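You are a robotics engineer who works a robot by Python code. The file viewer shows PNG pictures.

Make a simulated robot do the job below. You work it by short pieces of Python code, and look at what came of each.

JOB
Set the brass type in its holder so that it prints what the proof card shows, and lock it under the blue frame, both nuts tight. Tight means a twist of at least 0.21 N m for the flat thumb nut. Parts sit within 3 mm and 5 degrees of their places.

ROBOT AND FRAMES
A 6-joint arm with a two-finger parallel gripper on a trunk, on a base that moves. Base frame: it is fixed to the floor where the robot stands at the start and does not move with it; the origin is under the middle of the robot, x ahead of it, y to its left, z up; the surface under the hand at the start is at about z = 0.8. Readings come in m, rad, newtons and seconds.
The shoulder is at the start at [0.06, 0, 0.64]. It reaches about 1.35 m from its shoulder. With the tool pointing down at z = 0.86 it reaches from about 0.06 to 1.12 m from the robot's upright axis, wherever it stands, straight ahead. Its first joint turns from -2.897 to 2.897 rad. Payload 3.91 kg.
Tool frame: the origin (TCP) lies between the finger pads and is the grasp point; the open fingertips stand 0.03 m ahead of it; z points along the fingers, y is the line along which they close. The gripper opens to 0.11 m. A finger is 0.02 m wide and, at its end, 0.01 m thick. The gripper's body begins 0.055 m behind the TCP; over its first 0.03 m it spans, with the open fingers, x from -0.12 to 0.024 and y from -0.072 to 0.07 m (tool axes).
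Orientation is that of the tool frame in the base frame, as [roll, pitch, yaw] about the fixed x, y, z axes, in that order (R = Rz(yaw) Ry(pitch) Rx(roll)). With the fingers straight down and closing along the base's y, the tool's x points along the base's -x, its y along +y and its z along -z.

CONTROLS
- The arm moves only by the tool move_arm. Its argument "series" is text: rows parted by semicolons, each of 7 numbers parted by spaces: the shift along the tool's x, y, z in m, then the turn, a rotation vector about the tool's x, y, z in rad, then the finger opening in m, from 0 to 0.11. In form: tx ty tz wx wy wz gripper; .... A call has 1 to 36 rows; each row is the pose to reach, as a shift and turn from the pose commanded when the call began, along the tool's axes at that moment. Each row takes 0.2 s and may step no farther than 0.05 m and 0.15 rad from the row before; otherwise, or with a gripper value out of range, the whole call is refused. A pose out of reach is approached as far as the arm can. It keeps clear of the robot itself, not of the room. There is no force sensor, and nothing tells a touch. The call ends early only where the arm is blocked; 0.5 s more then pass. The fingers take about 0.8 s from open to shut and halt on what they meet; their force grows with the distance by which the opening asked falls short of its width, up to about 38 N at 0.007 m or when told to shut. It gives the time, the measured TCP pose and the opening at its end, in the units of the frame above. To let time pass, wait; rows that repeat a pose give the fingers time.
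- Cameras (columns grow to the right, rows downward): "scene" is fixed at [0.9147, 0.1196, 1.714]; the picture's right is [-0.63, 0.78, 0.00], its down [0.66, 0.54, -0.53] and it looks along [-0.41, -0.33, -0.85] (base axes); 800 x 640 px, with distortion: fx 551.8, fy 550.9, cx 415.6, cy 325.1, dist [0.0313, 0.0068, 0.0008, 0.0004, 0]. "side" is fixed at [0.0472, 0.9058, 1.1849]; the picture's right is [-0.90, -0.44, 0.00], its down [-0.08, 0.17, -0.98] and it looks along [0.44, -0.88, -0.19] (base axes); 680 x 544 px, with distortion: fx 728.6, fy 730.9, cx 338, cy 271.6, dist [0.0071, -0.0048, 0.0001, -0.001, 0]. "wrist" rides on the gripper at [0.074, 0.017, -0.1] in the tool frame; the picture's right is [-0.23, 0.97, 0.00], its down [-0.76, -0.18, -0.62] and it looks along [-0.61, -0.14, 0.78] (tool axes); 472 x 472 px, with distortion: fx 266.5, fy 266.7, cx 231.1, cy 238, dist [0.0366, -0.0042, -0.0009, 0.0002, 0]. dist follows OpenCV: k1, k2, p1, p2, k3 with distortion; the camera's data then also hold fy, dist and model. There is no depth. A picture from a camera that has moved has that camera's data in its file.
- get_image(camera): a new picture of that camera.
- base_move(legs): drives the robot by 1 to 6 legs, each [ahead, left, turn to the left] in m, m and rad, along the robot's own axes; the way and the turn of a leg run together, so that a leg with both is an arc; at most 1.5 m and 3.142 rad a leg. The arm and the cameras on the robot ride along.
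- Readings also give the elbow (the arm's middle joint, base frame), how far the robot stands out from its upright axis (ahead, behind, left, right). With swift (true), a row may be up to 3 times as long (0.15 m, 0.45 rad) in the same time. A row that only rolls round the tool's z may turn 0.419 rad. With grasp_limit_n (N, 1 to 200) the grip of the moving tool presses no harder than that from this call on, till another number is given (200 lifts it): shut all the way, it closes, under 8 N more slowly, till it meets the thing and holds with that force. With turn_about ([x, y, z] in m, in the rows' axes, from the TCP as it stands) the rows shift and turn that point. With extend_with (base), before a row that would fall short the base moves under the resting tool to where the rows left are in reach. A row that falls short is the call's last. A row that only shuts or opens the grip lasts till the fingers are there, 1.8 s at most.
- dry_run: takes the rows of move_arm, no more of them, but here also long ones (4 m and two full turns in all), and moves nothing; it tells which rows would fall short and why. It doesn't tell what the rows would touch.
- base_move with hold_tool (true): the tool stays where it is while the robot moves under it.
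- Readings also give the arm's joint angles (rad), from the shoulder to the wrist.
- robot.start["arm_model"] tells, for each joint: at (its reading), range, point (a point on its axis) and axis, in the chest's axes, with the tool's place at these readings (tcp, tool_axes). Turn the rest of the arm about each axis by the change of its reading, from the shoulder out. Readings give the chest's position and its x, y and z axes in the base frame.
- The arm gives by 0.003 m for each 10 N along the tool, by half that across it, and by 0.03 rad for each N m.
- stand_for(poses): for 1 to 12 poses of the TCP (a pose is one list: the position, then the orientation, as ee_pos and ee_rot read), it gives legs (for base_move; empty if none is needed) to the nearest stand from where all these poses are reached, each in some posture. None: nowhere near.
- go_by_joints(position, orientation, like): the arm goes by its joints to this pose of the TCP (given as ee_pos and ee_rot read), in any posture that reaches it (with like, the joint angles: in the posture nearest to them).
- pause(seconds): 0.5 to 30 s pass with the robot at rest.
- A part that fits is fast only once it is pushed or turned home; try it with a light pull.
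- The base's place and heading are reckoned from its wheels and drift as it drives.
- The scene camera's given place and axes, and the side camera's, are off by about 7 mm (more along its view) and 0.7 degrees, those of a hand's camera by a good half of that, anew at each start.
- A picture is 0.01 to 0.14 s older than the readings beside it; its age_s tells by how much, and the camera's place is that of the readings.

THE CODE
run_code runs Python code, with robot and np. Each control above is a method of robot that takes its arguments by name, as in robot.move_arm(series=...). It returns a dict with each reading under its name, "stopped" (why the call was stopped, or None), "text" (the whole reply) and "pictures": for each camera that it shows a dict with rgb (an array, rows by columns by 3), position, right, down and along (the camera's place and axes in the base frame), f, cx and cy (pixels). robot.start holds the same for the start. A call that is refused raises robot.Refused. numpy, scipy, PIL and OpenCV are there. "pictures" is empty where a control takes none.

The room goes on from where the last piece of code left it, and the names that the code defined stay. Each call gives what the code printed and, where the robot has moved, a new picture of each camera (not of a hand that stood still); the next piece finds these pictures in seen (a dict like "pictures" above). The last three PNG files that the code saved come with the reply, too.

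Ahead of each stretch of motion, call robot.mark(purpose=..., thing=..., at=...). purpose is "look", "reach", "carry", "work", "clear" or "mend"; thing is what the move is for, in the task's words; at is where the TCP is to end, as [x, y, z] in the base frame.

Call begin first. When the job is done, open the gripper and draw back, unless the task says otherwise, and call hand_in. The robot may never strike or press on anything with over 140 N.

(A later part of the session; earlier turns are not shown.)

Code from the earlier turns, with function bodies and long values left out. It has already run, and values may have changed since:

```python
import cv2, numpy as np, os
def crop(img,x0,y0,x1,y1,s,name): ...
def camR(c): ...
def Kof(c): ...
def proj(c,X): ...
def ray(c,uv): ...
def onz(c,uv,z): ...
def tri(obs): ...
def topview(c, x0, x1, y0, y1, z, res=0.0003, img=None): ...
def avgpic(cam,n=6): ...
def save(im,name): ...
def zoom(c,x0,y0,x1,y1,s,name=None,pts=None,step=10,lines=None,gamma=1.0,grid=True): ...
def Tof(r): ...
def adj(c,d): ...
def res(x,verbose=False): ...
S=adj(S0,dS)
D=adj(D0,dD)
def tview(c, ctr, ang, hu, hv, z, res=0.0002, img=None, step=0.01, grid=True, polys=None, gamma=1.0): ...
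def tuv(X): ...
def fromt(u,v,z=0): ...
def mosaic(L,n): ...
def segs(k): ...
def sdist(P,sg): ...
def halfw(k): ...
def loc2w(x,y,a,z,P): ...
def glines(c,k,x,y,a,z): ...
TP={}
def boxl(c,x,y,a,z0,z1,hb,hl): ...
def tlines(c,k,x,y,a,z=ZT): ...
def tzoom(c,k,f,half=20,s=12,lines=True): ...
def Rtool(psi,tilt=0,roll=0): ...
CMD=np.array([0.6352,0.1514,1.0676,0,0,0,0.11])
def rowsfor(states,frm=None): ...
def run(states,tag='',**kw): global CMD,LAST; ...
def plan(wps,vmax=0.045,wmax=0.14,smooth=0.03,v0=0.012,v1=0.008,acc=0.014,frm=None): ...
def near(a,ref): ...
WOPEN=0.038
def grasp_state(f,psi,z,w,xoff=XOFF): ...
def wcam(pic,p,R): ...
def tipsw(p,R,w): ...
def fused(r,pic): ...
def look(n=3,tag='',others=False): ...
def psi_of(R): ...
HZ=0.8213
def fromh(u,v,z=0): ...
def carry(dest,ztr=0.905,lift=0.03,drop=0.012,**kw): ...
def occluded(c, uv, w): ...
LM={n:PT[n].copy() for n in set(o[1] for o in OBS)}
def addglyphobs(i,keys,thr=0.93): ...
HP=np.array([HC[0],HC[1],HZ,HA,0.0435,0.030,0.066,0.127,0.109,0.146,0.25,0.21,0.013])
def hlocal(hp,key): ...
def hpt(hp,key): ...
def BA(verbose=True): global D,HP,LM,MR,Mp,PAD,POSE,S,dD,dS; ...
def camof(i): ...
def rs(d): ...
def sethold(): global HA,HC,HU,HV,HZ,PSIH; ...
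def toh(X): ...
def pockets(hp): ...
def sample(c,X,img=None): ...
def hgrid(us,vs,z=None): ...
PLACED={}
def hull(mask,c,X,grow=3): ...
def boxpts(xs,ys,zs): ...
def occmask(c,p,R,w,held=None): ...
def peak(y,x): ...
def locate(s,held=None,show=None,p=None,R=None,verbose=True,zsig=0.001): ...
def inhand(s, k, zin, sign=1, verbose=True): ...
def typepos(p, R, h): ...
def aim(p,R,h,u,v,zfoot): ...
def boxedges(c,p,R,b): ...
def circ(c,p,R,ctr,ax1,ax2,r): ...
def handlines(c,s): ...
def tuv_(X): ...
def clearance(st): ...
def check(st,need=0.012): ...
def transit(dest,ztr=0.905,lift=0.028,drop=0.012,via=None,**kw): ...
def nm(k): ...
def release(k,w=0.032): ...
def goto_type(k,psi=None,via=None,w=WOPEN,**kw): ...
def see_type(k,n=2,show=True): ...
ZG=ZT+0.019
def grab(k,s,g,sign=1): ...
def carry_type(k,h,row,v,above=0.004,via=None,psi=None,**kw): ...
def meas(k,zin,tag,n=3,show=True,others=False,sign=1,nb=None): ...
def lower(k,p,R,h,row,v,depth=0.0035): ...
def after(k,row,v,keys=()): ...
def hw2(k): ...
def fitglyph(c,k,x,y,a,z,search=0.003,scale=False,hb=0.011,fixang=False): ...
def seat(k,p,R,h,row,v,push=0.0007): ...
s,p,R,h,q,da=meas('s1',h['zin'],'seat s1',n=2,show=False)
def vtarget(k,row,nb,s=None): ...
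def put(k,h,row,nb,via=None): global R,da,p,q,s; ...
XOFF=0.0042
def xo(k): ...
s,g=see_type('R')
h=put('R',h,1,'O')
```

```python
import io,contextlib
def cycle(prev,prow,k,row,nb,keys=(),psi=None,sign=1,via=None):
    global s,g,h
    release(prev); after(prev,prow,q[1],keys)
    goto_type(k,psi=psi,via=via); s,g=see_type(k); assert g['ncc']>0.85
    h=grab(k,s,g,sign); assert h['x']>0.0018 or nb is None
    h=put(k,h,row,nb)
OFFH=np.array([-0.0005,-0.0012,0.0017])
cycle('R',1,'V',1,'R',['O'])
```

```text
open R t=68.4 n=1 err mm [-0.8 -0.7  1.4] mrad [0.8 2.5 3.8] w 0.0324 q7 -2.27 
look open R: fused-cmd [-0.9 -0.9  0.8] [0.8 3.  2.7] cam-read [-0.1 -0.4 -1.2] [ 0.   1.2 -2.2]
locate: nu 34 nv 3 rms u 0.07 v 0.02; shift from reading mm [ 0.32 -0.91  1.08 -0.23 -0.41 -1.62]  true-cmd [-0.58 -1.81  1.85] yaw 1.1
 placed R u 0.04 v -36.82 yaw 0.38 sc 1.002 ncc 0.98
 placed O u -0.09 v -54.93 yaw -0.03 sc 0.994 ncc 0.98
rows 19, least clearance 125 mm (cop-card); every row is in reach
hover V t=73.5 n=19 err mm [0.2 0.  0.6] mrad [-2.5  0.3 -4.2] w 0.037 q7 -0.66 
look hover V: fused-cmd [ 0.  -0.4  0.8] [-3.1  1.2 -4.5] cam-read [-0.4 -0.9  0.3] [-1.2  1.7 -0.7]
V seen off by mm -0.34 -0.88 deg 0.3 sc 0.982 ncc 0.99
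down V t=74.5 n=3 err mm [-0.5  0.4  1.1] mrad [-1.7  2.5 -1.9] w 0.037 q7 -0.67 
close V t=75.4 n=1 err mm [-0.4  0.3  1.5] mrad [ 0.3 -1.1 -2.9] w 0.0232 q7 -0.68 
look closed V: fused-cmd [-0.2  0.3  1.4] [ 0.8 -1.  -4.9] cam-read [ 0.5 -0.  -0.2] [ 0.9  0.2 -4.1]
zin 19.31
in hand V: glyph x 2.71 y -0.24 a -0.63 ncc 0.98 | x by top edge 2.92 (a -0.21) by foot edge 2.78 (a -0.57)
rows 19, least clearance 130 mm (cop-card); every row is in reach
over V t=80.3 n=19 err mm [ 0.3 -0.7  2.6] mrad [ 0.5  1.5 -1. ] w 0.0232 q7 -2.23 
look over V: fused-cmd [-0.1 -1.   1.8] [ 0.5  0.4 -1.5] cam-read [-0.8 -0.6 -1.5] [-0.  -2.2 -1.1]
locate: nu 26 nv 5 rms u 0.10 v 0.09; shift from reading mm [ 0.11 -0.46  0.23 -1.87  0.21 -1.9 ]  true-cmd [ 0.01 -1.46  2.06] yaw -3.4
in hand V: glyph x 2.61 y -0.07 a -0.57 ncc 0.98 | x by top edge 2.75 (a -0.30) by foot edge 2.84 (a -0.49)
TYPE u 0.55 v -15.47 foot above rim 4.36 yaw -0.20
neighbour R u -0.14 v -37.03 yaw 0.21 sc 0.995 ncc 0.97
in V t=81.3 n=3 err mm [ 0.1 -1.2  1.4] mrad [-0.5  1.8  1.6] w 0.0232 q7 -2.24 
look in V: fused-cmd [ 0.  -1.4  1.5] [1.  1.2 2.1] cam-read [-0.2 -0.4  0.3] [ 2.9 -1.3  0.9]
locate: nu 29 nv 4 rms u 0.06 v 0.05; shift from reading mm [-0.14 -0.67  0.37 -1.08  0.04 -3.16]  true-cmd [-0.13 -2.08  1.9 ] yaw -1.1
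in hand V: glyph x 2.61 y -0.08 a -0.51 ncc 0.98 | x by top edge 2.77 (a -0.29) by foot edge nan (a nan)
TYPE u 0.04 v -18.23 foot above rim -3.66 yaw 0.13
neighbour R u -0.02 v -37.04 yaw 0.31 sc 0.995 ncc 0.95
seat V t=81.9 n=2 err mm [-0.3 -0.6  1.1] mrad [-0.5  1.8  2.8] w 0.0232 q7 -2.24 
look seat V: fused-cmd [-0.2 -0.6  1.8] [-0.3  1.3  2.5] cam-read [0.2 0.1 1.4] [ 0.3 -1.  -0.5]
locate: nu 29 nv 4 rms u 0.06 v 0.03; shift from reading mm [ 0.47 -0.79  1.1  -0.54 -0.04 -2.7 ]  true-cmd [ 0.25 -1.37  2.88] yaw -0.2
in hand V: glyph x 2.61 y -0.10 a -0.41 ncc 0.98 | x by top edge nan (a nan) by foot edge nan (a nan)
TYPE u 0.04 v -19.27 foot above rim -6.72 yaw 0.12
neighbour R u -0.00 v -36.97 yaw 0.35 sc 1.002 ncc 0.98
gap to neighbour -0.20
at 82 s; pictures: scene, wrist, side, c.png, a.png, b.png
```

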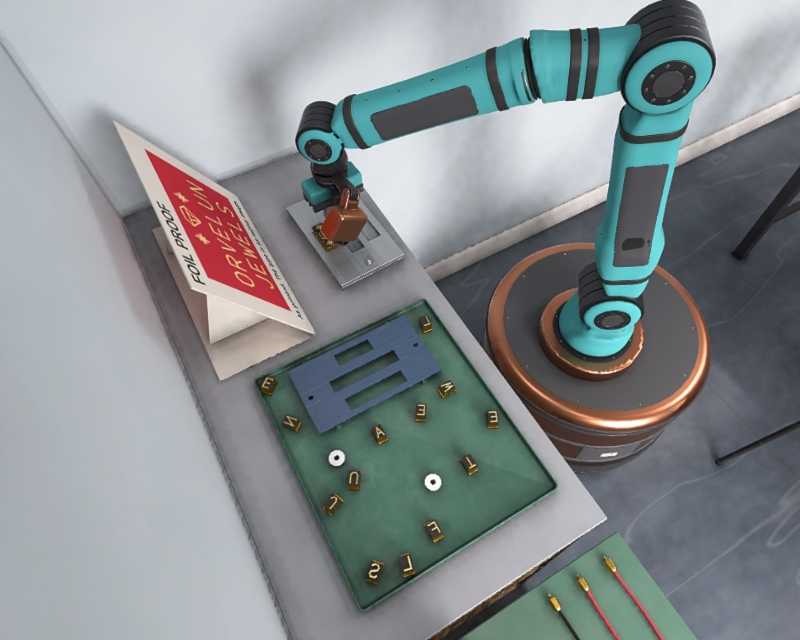

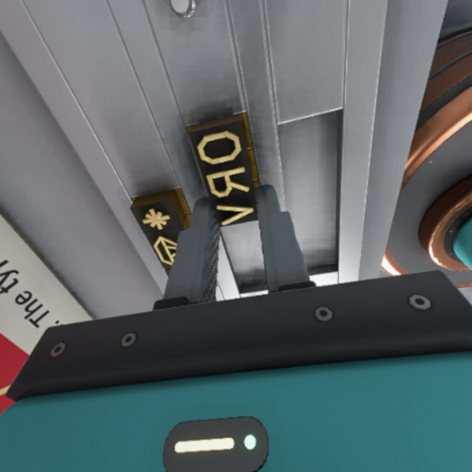

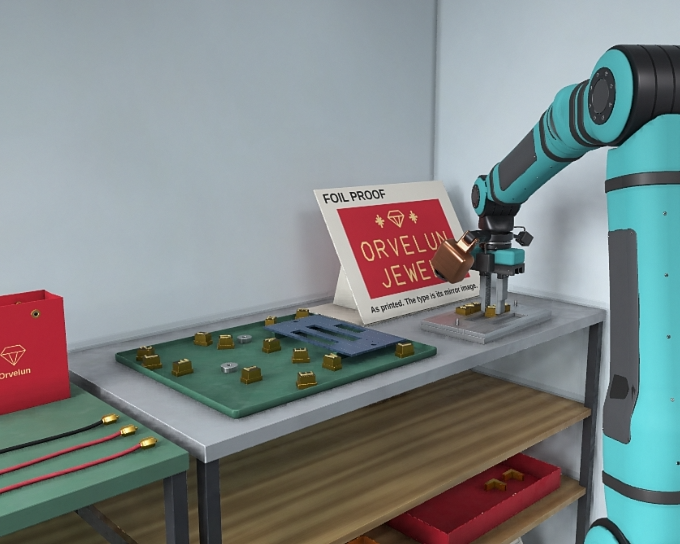

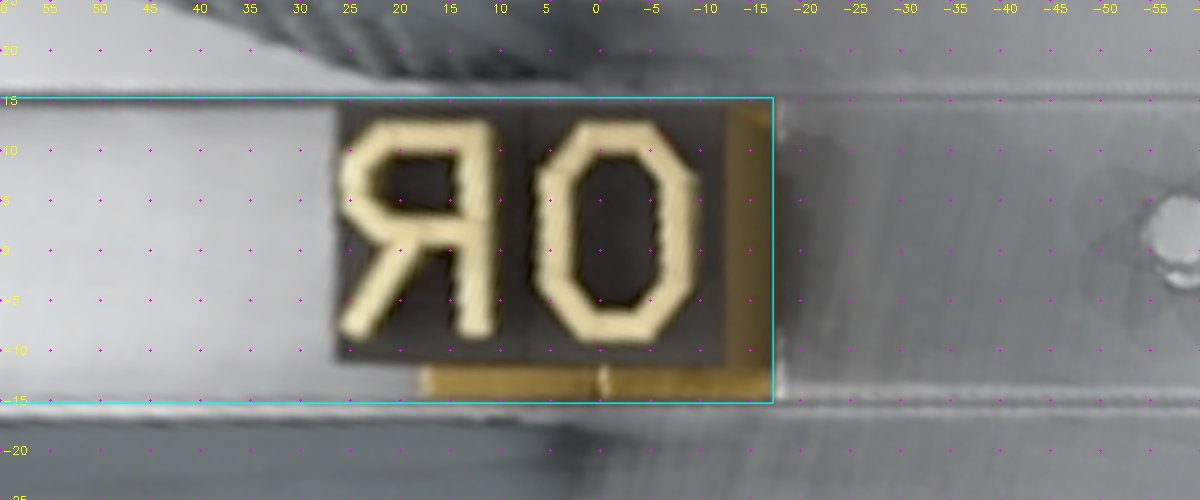

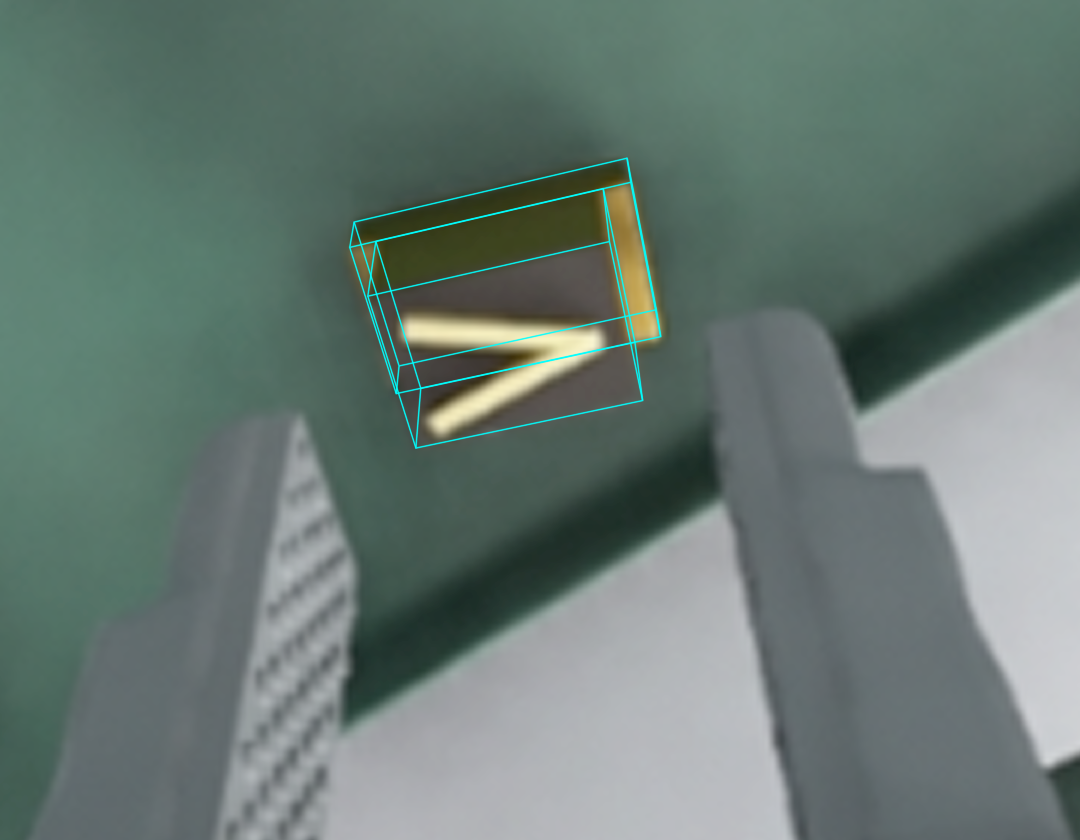

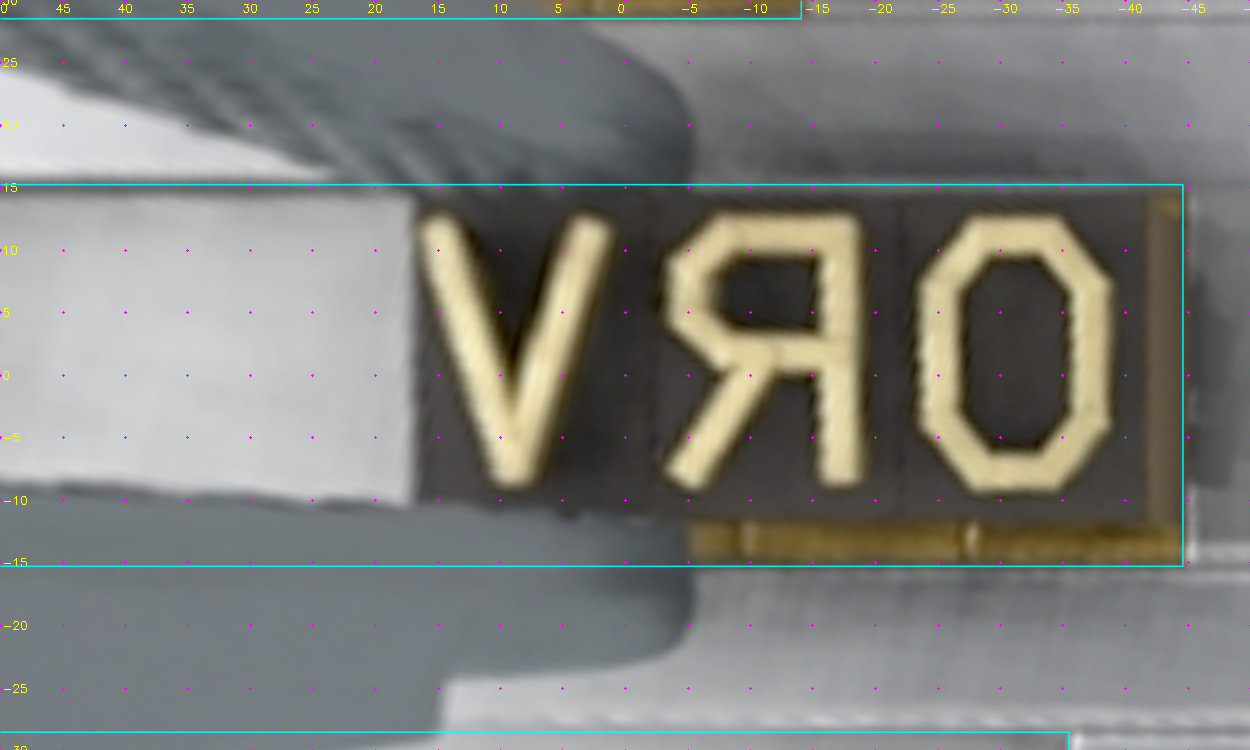

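```python
cycle('V',1,'En',1,'V',['R','O'])
```

```text
open V t=82.4 n=1 err mm [-0.7 -0.8  1.2] mrad [-0.5  1.8  2.8] w 0.0325 q7 -2.24 
look open V: fused-cmd [-0.7 -1.2  0.4] [0.5 1.8 2. ] cam-read [-0.  -0.8 -1.6] [ 2.  -0.1 -1.6]
locate: nu 28 nv 3 rms u 0.07 v 0.01; shift from reading mm [ 1.11 -0.29  1.   -0.17 -0.3  -1.62]  true-cmd [ 0.38 -1.52  1.41] yaw 0.4
 placed V u 0.05 v -18.78 yaw -0.09 sc 0.986 ncc 0.98
 placed R u 0.01 v -36.92 yaw 0.22 sc 1.004 ncc 0.98
 placed O u -0.12 v -55.05 yaw -0.05 sc 0.996 ncc 0.98
rows 19, least clearance 107 mm (cop-card); every row is in reach
hover En t=87.4 n=19 err mm [-0.2  0.3  1.1] mrad [-4.6  0.6  5.5] w 0.0376 q7 0.79 
look hover En: fused-cmd [-0.5  0.4  0.9] [-4.9  0.8  4.3] cam-read [-0.4  0.1 -0.5] [-0.6  0.4 -2.4]
En seen off by mm -0.03 0.46 deg -0.34 sc 1.020 ncc 0.97
down En t=88.6 n=3 err mm [-1.4  0.3 -0.6] mrad [-4.5  3.5 -1.2] w 0.0376 q7 0.81 
close En t=90.1 n=1 err mm [-1.3  0.4 -0.6] mrad [-1.1 -1.8 -1.2] w 0.0235 q7 0.81 
look closed En: fused-cmd [-1.1 -0.  -0.5] [-0.1 -0.5 -1.6] cam-read [ 0.3 -0.7  0.3] [ 2.   2.6 -0.8]
zin 18.33
in hand En: glyph x 4.70 y -0.04 a 0.47 ncc 0.92 | x by top edge 4.47 (a -0.06) by foot edge 4.68 (a 0.17)
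rows 20, least clearance 111 mm (cop-card); every row is in reach
over En t=95.2 n=20 err mm [-1.2 -1.4  1.2] mrad [-0.5  1.8  1. ] w 0.0235 q7 -2.21 
look over En: fused-cmd [-1.1 -1.5  1.4] [-0.4  1.   0.7] cam-read [ 0.1 -0.2  0.4] [ 0.1 -1.7 -0.7]
locate: nu 21 nv 6 rms u 0.08 v 0.05; shift from reading mm [-0.47 -0.68  0.21 -0.77  0.26  1.04]  true-cmd [-1.6  -2.16  1.56] yaw 1.7
in hand En: glyph x 3.94 y -0.06 a 0.29 ncc 0.98 | x by top edge 4.25 (a 0.36) by foot edge 3.64 (a 0.90)
TYPE u -0.78 v 2.08 foot above rim 3.87 yaw 0.10
neighbour V u -0.34 v -18.96 yaw 0.33 sc 0.982 ncc 0.95
in En t=96.1 n=3 err mm [-1.1 -0.4  1.1] mrad [-0.5  1.8  2.8] w 0.0235 q7 -2.21 
look in En: fused-cmd [-1.1 -0.2  1.1] [0.4 2.2 3.3] cam-read [-0.   0.3 -0.1] [1.7 0.7 1. ]
locate: nu 19 nv 5 rms u 0.09 v 0.07; shift from reading mm [-0.37 -1.63  0.36 -0.61  0.22  0.4 ]  true-cmd [-1.52 -1.85  1.44] yaw 3.7
in hand En: glyph x 3.93 y -0.06 a 0.22 ncc 0.98 | x by top edge 4.28 (a 0.05) by foot edge nan (a nan)
TYPE u -0.07 v 0.80 foot above rim -3.62 yaw 0.11
neighbour V u -0.32 v -18.88 yaw 0.03 sc 0.978 ncc 0.95
seat En t=96.7 n=2 err mm [-0.5 -0.5  0.6] mrad [-0.5  1.8  3.7] w 0.0235 q7 -2.21 
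look seat En: fused-cmd [-0.7 -0.5  0.7] [-0.8  1.5  3.9] cam-read [-0.3 -0.   0.2] [-0.7 -0.6  0.3]
locate: nu 18 nv 5 rms u 0.10 v 0.03; shift from reading mm [-0.29 -0.6   1.56 -0.18 -0.    0.29]  true-cmd [-0.96 -1.06  2.26] yaw 4.2
in hand En: glyph x 3.90 y -0.07 a 0.32 ncc 0.98 | x by top edge nan (a nan) by foot edge nan (a nan)
TYPE u 0.23 v -0.94 foot above rim -6.88 yaw 0.09
neighbour V u -0.22 v -18.90 yaw 0.13 sc 0.984 ncc 0.99
gap to neighbour 0.06
at 97 s; pictures: scene, wrist, side, c.png, a.png, b.png
```

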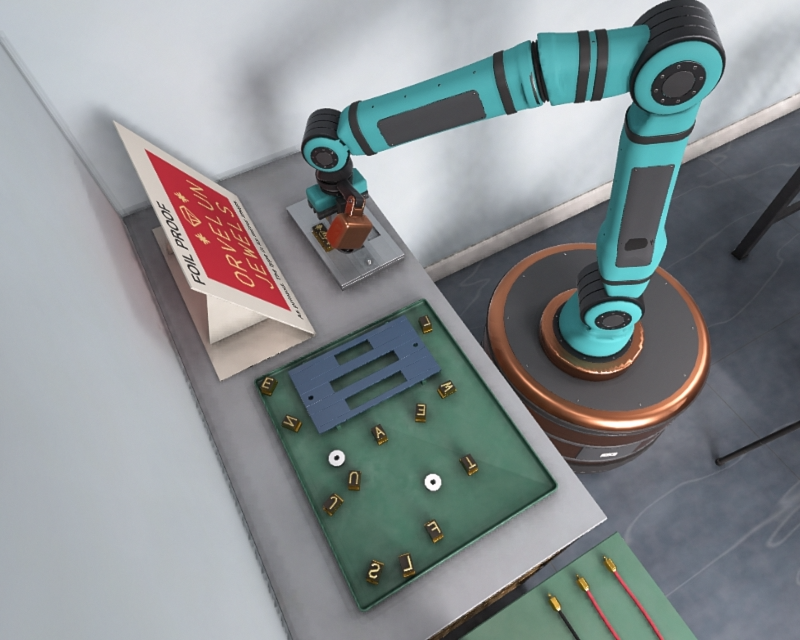

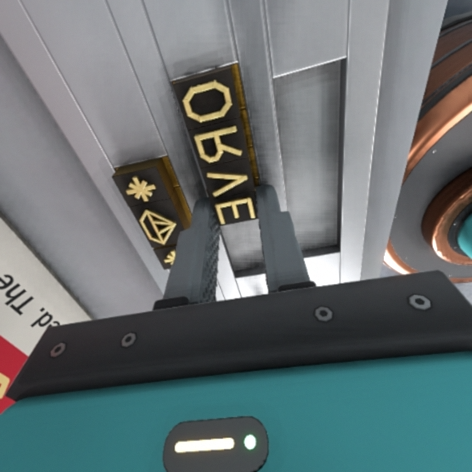

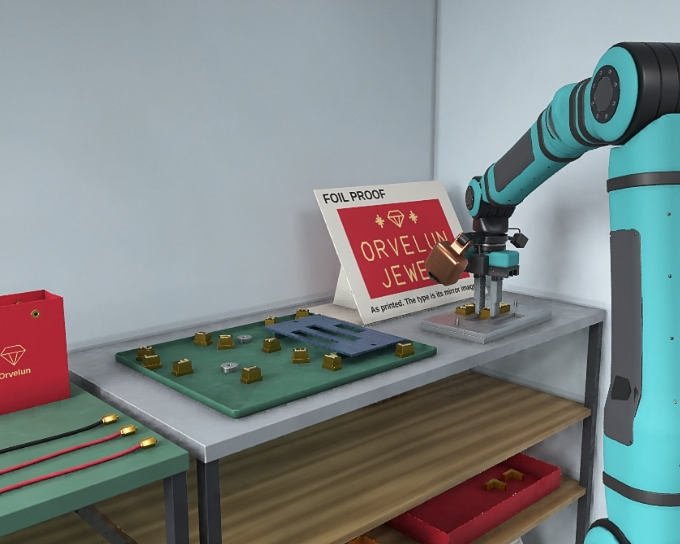

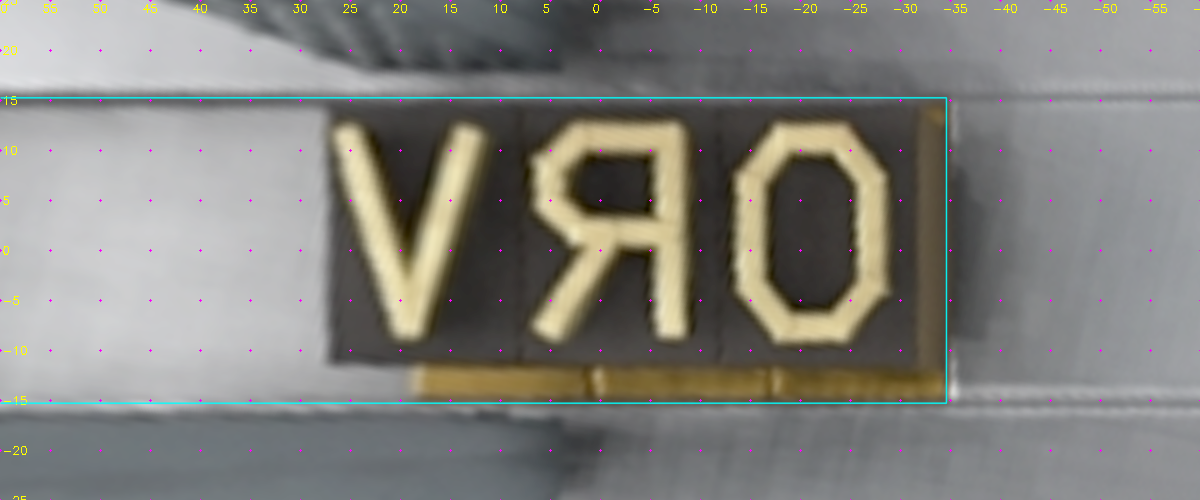

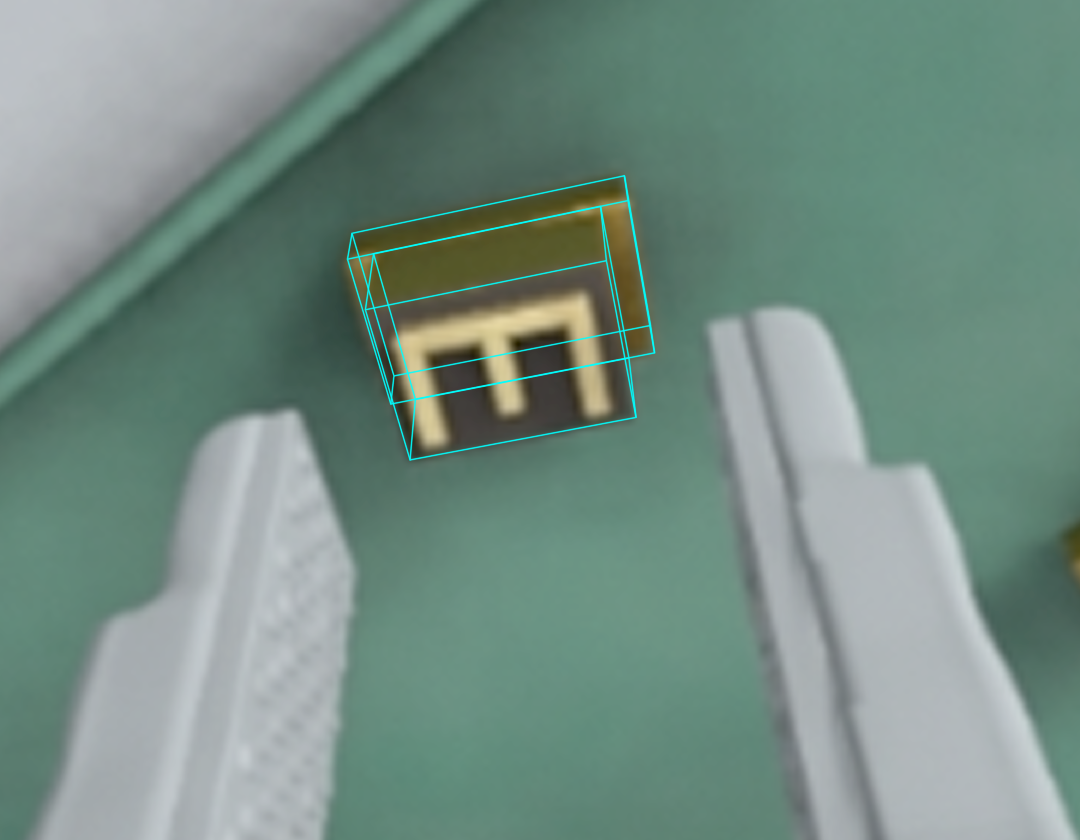

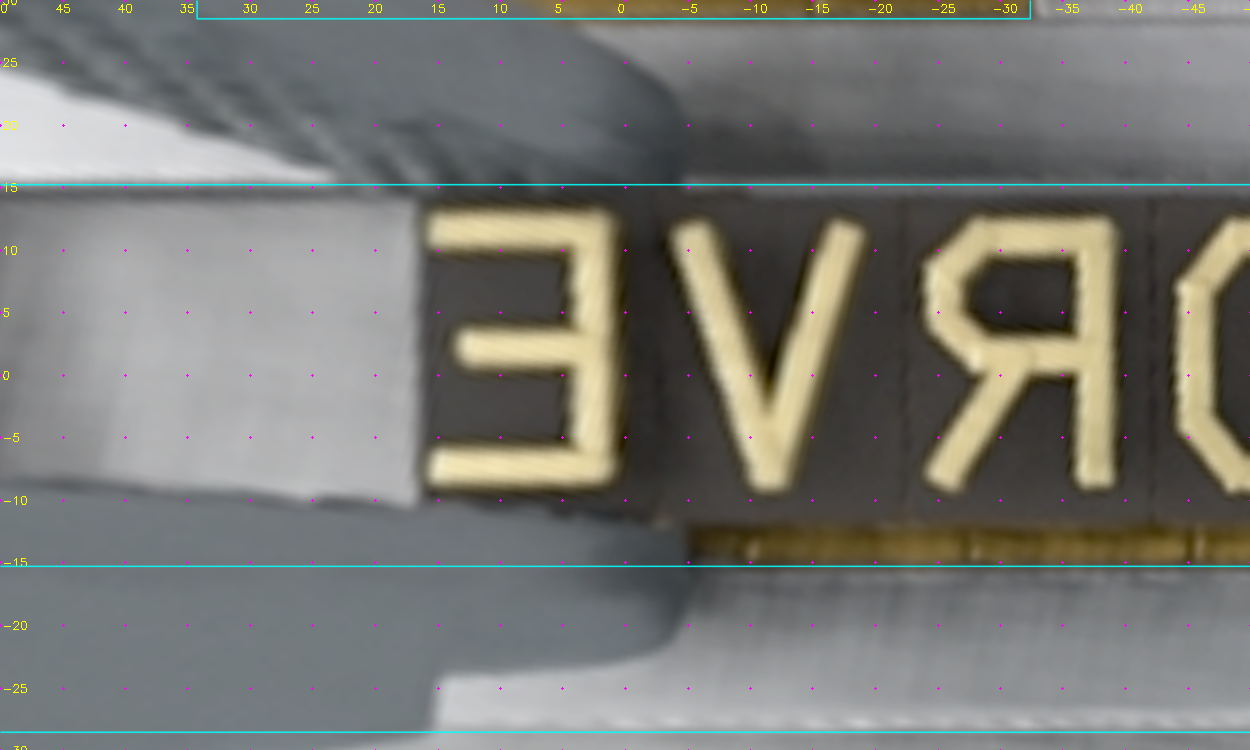

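```python
print(tuv([LM['fcNL'],LM['fcNR'],LM['fcFL']]))
cycle('En',1,'Lr',1,'En',['V','R'])
```

```text
[[-0.1023 -0.1187  0.8215]
 [-0.1036 -0.2538  0.8215]
 [ 0.1382 -0.1181  0.8216]]
open En t=97.3 n=1 err mm [-0.3 -0.6  0.1] mrad [1.4 1.2 3.7] w 0.0324 q7 -2.21 
look open En: fused-cmd [-0.5 -0.6  0.2] [0.6 1.5 3.9] cam-read [-0.4 -0.1  0.2] [-1.6  0.6  0.2]
locate: nu 18 nv 6 rms u 0.11 v 0.06; shift from reading mm [-0.36 -0.56  1.57 -0.48  0.25  0.42]  true-cmd [-0.86 -1.18  1.8 ] yaw 4.3
 placed En u 0.21 v -0.67 yaw -0.12 sc 1.017 ncc 0.98
 placed V u -0.24 v -18.90 yaw 0.27 sc 0.984 ncc 0.98
 placed R u -0.20 v -36.90 yaw 0.58 sc 1.002 ncc 0.98
rows 16, least clearance 101 mm (cop-card); every row is in reach
hover Lr t=101.0 n=16 err mm [-1.6 -1.2  0.7] mrad [0.4 2.  1.8] w 0.0375 q7 0.01 
look hover Lr: fused-cmd [-1.2 -0.3  0.5] [1.5 2.9 1.5] cam-read [ 0.6  1.7 -0.4] [ 2.1  1.7 -0.6]
Lr seen off by mm -1.01 0.68 deg -1.43 sc 0.979 ncc 0.97
down Lr t=102.2 n=3 err mm [ 0.5 -0.5  1. ] mrad [ 1.5  1.4 -2.8] w 0.0375 q7 0.04 
close Lr t=103.2 n=1 err mm [ 0.7 -0.1  0.9] mrad [-0.4  2.5 -2.8] w 0.0231 q7 0.04 
look closed Lr: fused-cmd [-0.3  0.4  1. ] [ 0.6  3.3 -2.8] cam-read [-1.9  0.9  0.1] [ 2.   1.6 -0. ]
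zin 19.23
in hand Lr: glyph x 4.56 y 0.16 a 1.30 ncc 0.88 | x by top edge 4.84 (a -0.51) by foot edge 4.92 (a -0.24)
rows 17, least clearance 102 mm (cop-card); every row is in reach
over Lr t=107.1 n=17 err mm [-1.9 -0.5  0.2] mrad [-2.1 -3.1 -1. ] w 0.0231 q7 -2.19 
look over Lr: fused-cmd [-1.8 -1.2  0.3] [-1.4 -3.3 -2.6] cam-read [ 0.1 -1.4  0.2] [ 1.3 -0.4 -3.3]
locate: nu 16 nv 2 rms u 0.04 v 0.00; shift from reading mm [ 0.14 -0.3   1.06  0.38  0.13  1.79]  true-cmd [-1.69 -1.5   1.33] yaw -0.8
in hand Lr: glyph x 4.05 y 0.15 a 0.13 ncc 0.97 | x by top edge 4.75 (a 0.09) by foot edge 4.45 (a 0.16)
TYPE u -0.91 v 20.59 foot above rim 3.63 yaw -0.05
neighbour En u 0.25 v -1.05 yaw 0.04 sc 1.020 ncc 0.96
in Lr t=108.1 n=3 err mm [-1.3 -0.7  1.1] mrad [-0.2 -3.7 -2.8] w 0.0231 q7 -2.19 
look in Lr: fused-cmd [-1.5 -0.3  0.9] [-0.1 -3.6 -3.2] cam-read [-0.4  0.8 -0.4] [ 0.2  0.3 -0.9]
locate: nu 14 nv 5 rms u 0.05 v 0.05; shift from reading mm [ 0.44 -0.81  0.63  0.35  0.18  1.85]  true-cmd [-1.03 -1.09  1.55] yaw -1.4
in hand Lr: glyph x 4.02 y 0.17 a 0.14 ncc 0.98 | x by top edge 4.77 (a -0.19) by foot edge nan (a nan)
TYPE u 0.50 v 19.03 foot above rim -3.28 yaw -0.03
neighbour En u 0.26 v -0.94 yaw 0.13 sc 1.017 ncc 0.97
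seat Lr t=108.7 n=2 err mm [-0.7  0.1  0.5] mrad [-0.8 -5.6 -2.1] w 0.0231 q7 -2.19 
look seat Lr: fused-cmd [-1.2  0.6  1.6] [-0.1 -5.2 -2.8] cam-read [-1.1  1.   2.1] [ 1.4  0.8 -1.6]
locate: nu 12 nv 6 rms u 0.07 v 0.06; shift from reading mm [ 0.31 -0.72  1.17  0.11  0.12  2.43]  true-cmd [-0.92 -0.16  2.76] yaw -0.4
in hand Lr: glyph x 4.01 y 0.15 a 0.18 ncc 0.98 | x by top edge nan (a nan) by foot edge nan (a nan)
TYPE u -0.20 v 17.00 foot above rim -6.50 yaw 0.04
neighbour En u 0.31 v -0.99 yaw 0.04 sc 1.016 ncc 0.98
gap to neighbour 0.10
at 109 s; pictures: scene, wrist, side, c.png, a.png, b.png
```

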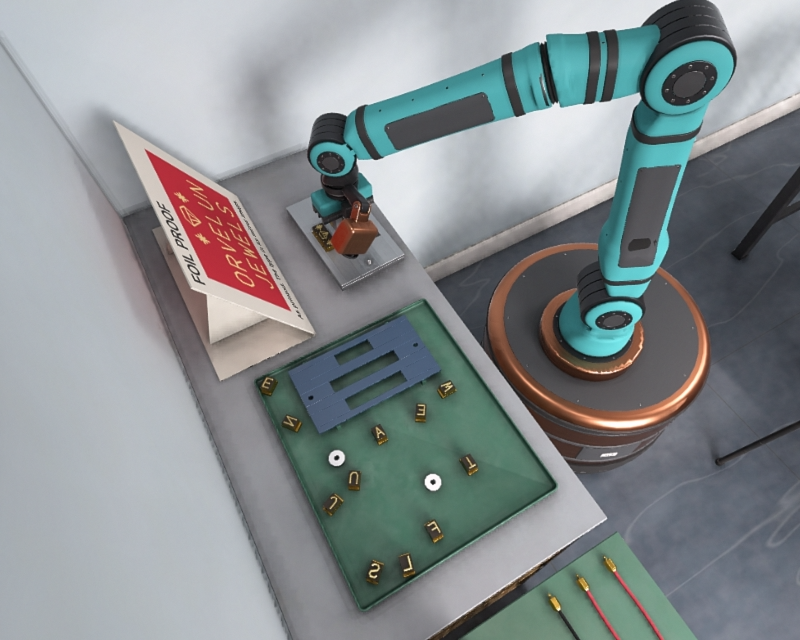

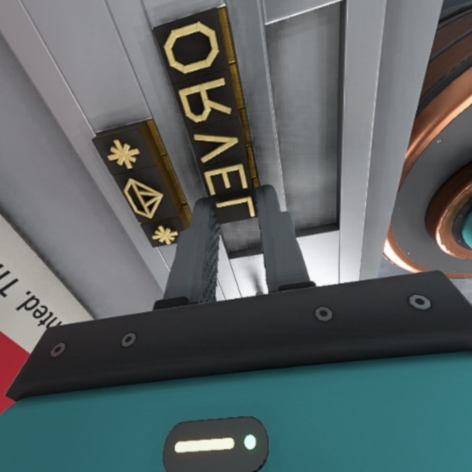

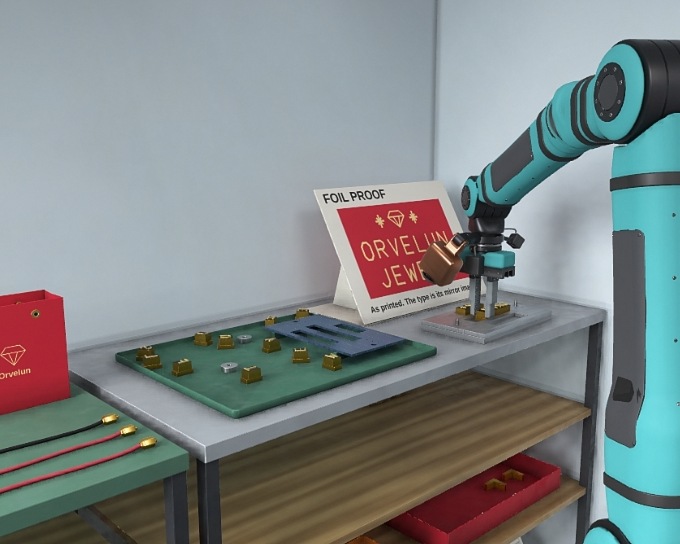

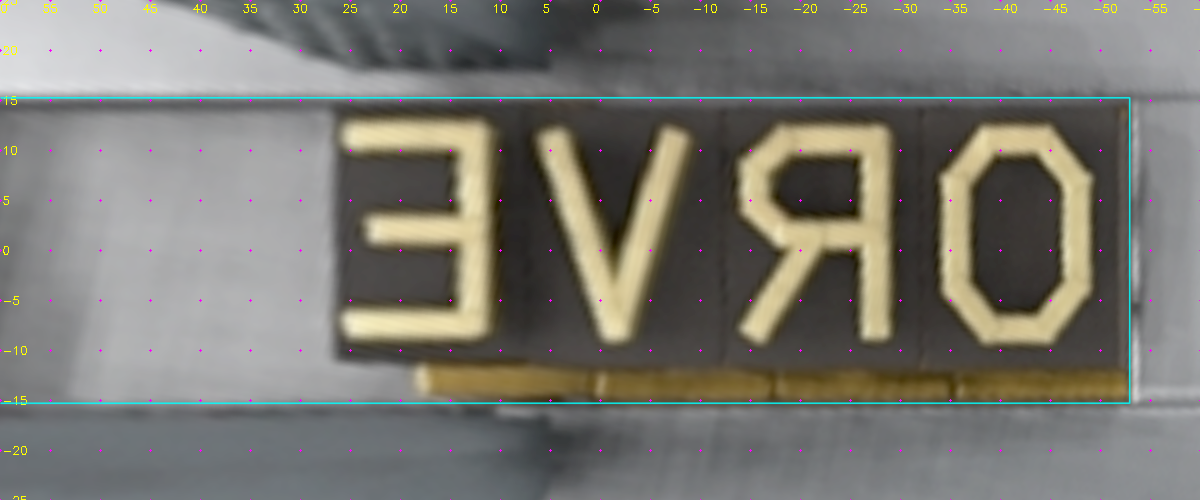

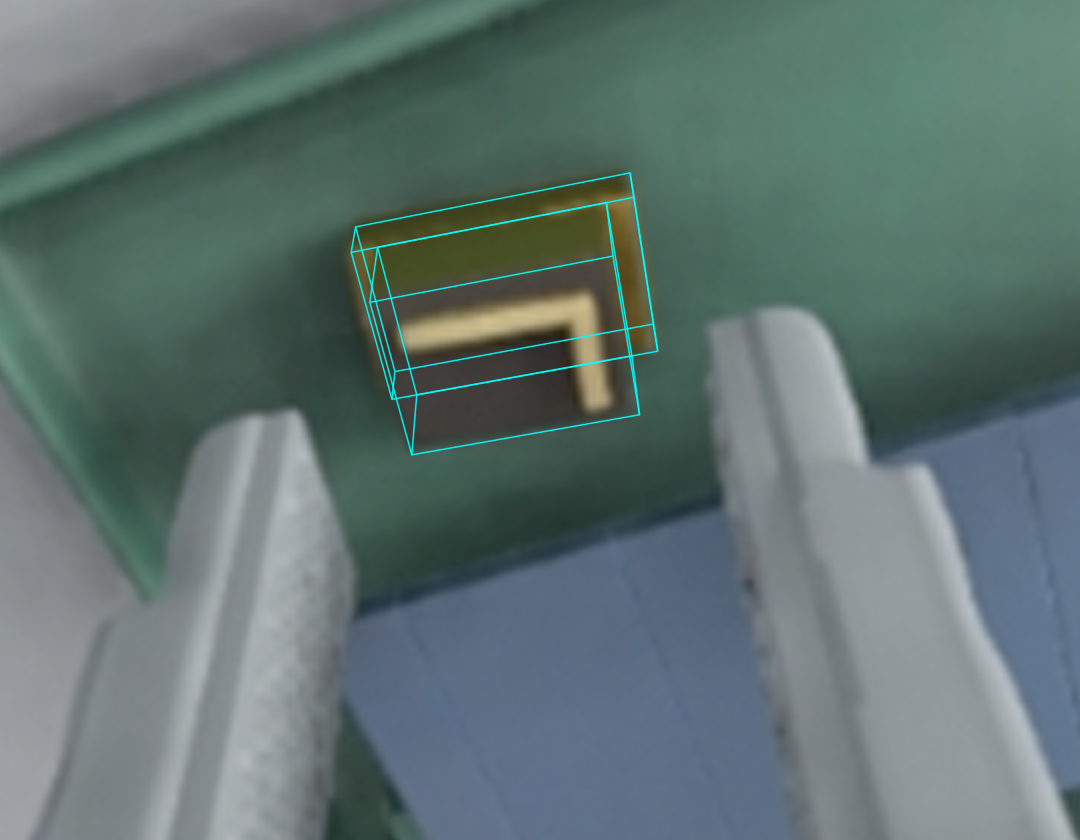

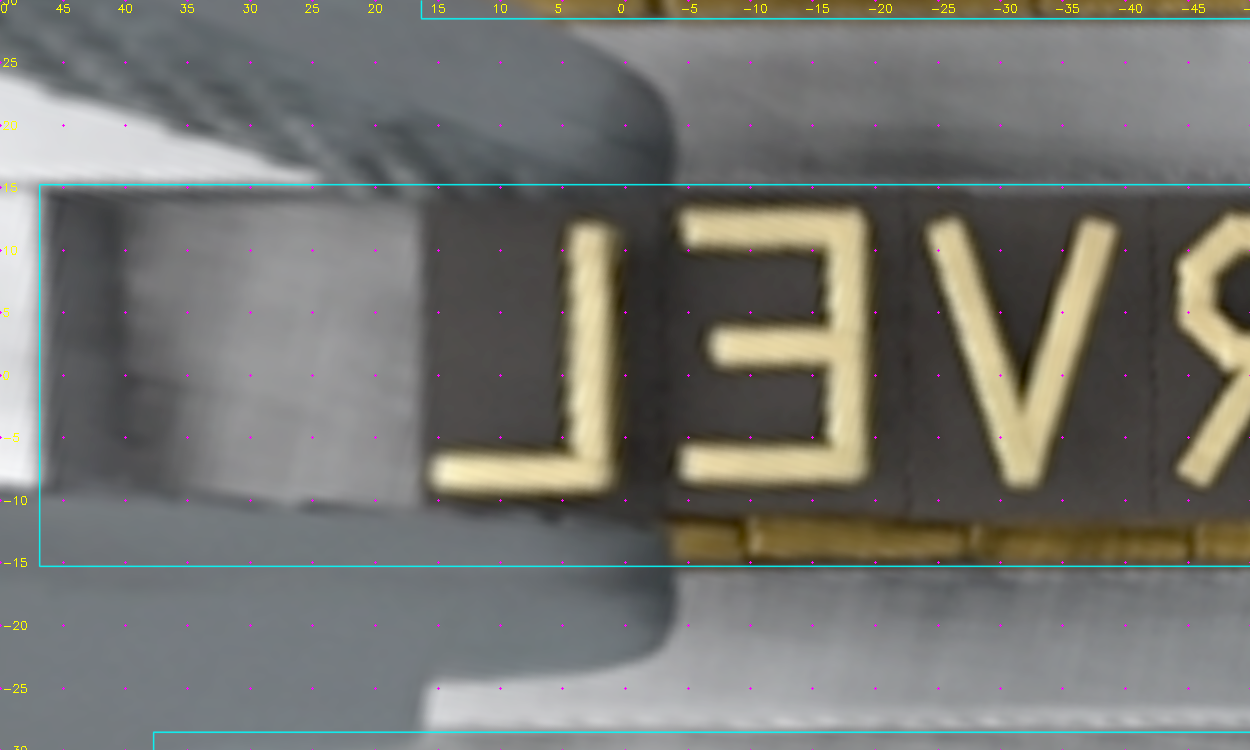

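```python
def rectpts(x,y,a,hb,hl,n=12):
    t=np.linspace(-1,1,n); P=np.vstack([np.c_[t*hb,np.full(n,s*hl)] for s in(-1,1)]+[np.c_[np.full(n,s*hb),t*hl] for s in(-1,1)]); return loc2w(x,y,a,0,P)[:,:2]
def fingerroom(k,psi,w=WOPEN):
    st=grasp_state(TP[k],psi,ZG,w,xo(k)); R=Rtool(psi); out=[]
    Fp=np.vstack([rectpts(*(st[:3]+R[:,1]*sy*(w/2+0.0055))[:2],psi,0.01,0.005) for sy in(-1,1)])
    for j,f in TP.items():
        if j==k or j in PLACED or j=='Lr': continue
        d=np.linalg.norm(Fp[:,None]-rectpts(f['x'],f['y'],f['a'],0.0145,0.009)[None],axis=2).min(); out.append((round(d*1e3),j))
    T=tuv_(np.c_[Fp,np.zeros(len(Fp))])
    out.append((round(np.maximum(np.maximum(T[:,0]-0.1382,-0.103-T[:,0]),np.maximum(T[:,1]+0.118,-0.254-T[:,1])).min()*1e3),'frame'))
    return sorted(out)[:2],'finger u,v range',T[:,:2].min(0).round(3),T[:,:2].max(0).round(3),'hand',clearance(st)
for k in ('U','N','J','Em','W','Ec','Ll','S'):
    ps=[near(TP[k]['a']+np.pi/2,0.7)]+([near(TP[k]['a']-np.pi/2,-1)] if k in 'NS' else [])
    for psi in ps: print(k,round(np.degrees(psi)),fingerroom(k,psi))
print('rim',[ (tuv(X).tolist(),e) for X,e in [tri([(S,(362,609)),(D,(115.5,353)),(camof(0),(197.5,278))]),tri([(S,(423.3,299.8)),(D,(435.5,347.5))])]])
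cycle('Lr',1,'U',1,'Lr',['En','V'])
```

```text
U 127 ([(10, 'J'), (38, 'A')], 'finger u,v range', array([ 0.094, -0.049]), array([0.143, 0.011]), 'hand', (np.float64(0.0930029142681198), 'cam-back wall'))
N 18 ([(11, 'frame'), (44, 'Ec')], 'finger u,v range', array([ 0.149, -0.189]), array([ 0.201, -0.131]), 'hand', (np.float64(-0.01894471194594205), 'cop-back wall'))
N -162 ([(4, 'frame'), (38, 'Ec')], 'finger u,v range', array([ 0.143, -0.195]), array([ 0.195, -0.136]), 'hand', (np.float64(0.02555127749951741), 'cam-back wall'))
J 92 ([(4, 'U'), (88, 'S')], 'finger u,v range', array([ 0.136, -0.02 ]), array([0.198, 0.02 ]), 'hand', (np.float64(0.0629447951621877), 'body-back wall'))
Em -55 ([(18, 'frame'), (27, 'W')], 'finger u,v range', array([-0.052, -0.1  ]), array([-0.002, -0.04 ]), 'hand', (np.float64(0.1280734030313201), 'cop-card'))
W 70 ([(18, 'Em'), (29, 'frame')], 'finger u,v range', array([-0.123, -0.089]), array([-0.063, -0.068]), 'hand', (np.float64(0.2324278539740652), 'cam-card'))
Ec 110 ([(8, 'frame'), (43, 'N')], 'finger u,v range', array([ 0.146, -0.273]), array([ 0.204, -0.219]), 'hand', (np.float64(0.002392606106144809), 'body-card'))
Ll -34 ([(19, 'S'), (40, 'F')], 'finger u,v range', array([0.1, 0.1]), array([0.132, 0.162]), 'hand', (np.float64(0.05444840602910217), 'cop-back wall'))
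S 113 ([(12, 'Ll'), (66, 'F')], 'finger u,v range', array([0.126, 0.092]), array([0.183, 0.147]), 'hand', (np.float64(0.0724612973115005), 'cam-back wall'))
S -67 ([(21, 'Ll'), (72, 'F')], 'finger u,v range', array([0.132, 0.086]), array([0.188, 0.141]), 'hand', (np.float64(0.03126699535883204), 'cop-back wall'))
rim [([[0.1952, 0.1512, 0.8129]], [array([0.3, 0.1]), array([0.4, 0.5]), array([0. , 0.7])]), ([[-0.156, -0.271, 0.8127]], [array([ 0.1, -0.5]), array([-0.5,  0.3])])]
open Lr t=109.3 n=1 err mm [-1.1 -0.6  0.7] mrad [ 2.4 -5.6 -3.1] w 0.0325 q7 -2.19 
look open Lr: fused-cmd [-1.9 -0.4  1.1] [ 1.8 -5.2 -3.9] cam-read [-1.6  0.5  0.8] [-1.2  0.8 -1.7]
locate: nu 12 nv 5 rms u 0.07 v 0.06; shift from reading mm [ 0.12 -0.83  0.14  0.02  0.4   2.7 ]  true-cmd [-1.77 -1.22  1.25] yaw -1.2
 placed Lr u -0.43 v 17.46 yaw 0.38 sc 0.992 ncc 0.98
 placed En u 0.29 v -0.96 yaw -0.06 sc 1.018 ncc 0.98
 placed V u -0.10 v -19.15 yaw -0.02 sc 0.989 ncc 0.98
rows 16, least clearance 70 mm (cam-card); every row is in reach
hover U t=113.0 n=16 err mm [ 1.2 -0.7 -0.1] mrad [ 1.  -1.3 -1.5] w 0.0374 q7 -2.38 
look hover U: fused-cmd [ 0.5 -0.   0.1] [ 1.1 -1.5 -2.5] cam-read [-1.5  1.3  0.4] [ 0.3 -0.5 -2. ]
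U seen off by mm -0.46 -0.84 deg 0.15 sc 0.984 ncc 0.98
down U t=114.0 n=3 err mm [-1.5 -0.8 -0.8] mrad [ 1.8 -0.7  0.3] w 0.0374 q7 -2.39 
close U t=114.9 n=1 err mm [ 0.1 -1.   0.7] mrad [ 4.9  1.8 -0.7] w 0.0236 q7 -2.39 
look closed U: fused-cmd [ 0.4 -0.5  0.4] [ 4.1  1.4 -0.9] cam-read [ 0.5  1.  -0.7] [-1.6 -0.8 -0.4]
zin 19.12
in hand U: glyph x 4.63 y -0.06 a 0.02 ncc 0.95 | x by top edge 4.76 (a -0.15) by foot edge 4.84 (a 0.58)
rows 16, least clearance 74 mm (cam-card); every row is in reach
over U t=118.6 n=16 err mm [-1.4 -2.4  0.8] mrad [-0.5  1.8  6. ] w 0.0233 q7 -2.16 
look over U: fused-cmd [-1.9 -2.   0.7] [-1.5  1.   4.5] cam-read [-0.9  0.9 -0.2] [-2.  -1.7 -3.1]
locate: nu 14 nv 2 rms u 0.10 v 0.05; shift from reading mm [ 0.19 -0.57  1.41  0.88 -0.42  0.21]  true-cmd [-1.7  -2.54  2.11] yaw 4.7
in hand U: glyph x 4.52 y 0.07 a -0.05 ncc 0.98 | x by top edge 4.64 (a -0.24) by foot edge 4.30 (a 0.24)
TYPE u -0.73 v 37.30 foot above rim 4.41 yaw 0.27
neighbour Lr u -0.62 v 17.12 yaw 0.80 sc 0.982 ncc 0.97
in U t=119.5 n=3 err mm [-1.4 -0.9  1. ] mrad [-0.2  5.9 -0.3] w 0.0233 q7 -2.15 
look in U: fused-cmd [-1.1 -1.1  1.4] [-0.2  5.8 -1.2] cam-read [ 0.7 -0.4  0.9] [-0.  -0.3 -1.8]
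locate: nu 15 nv 2 rms u 0.08 v 0.03; shift from reading mm [ 0.21 -0.95  1.05  0.4  -0.41  1.58]  true-cmd [-0.84 -2.04  2.48] yaw 0.4
in hand U: glyph x 4.51 y 0.11 a -0.15 ncc 0.98 | x by top edge 4.62 (a -0.32) by foot edge nan (a nan)
TYPE u 0.43 v 37.24 foot above rim -3.12 yaw -0.25
neighbour Lr u -0.57 v 17.20 yaw 0.39 sc 0.986 ncc 0.98
seat U t=120.1 n=2 err mm [-1.1  0.1  2.9] mrad [-1.7  1.2 -3.4] w 0.0233 q7 -2.16 
look seat U: fused-cmd [-0.8 -0.5  2.9] [-1.1  0.3 -3.3] cam-read [ 0.4 -1.2  0.1] [ 1.3 -1.7  0.1]
locate: nu 13 nv 2 rms u 0.08 v 0.04; shift from reading mm [ 0.09 -1.52  1.    0.52 -0.01  1.62]  true-cmd [-0.76 -2.07  3.92] yaw -1.7
in hand U: glyph x 4.50 y 0.10 a -0.02 ncc 0.98 | x by top edge nan (a nan) by foot edge nan (a nan)
TYPE u 0.19 v 34.24 foot above rim -6.27 yaw -0.24
neighbour Lr u -0.50 v 17.29 yaw 0.14 sc 0.996 ncc 0.98
gap to neighbour -0.95
at 120 s; pictures: scene, wrist, side, c.png, a.png, b.png
```

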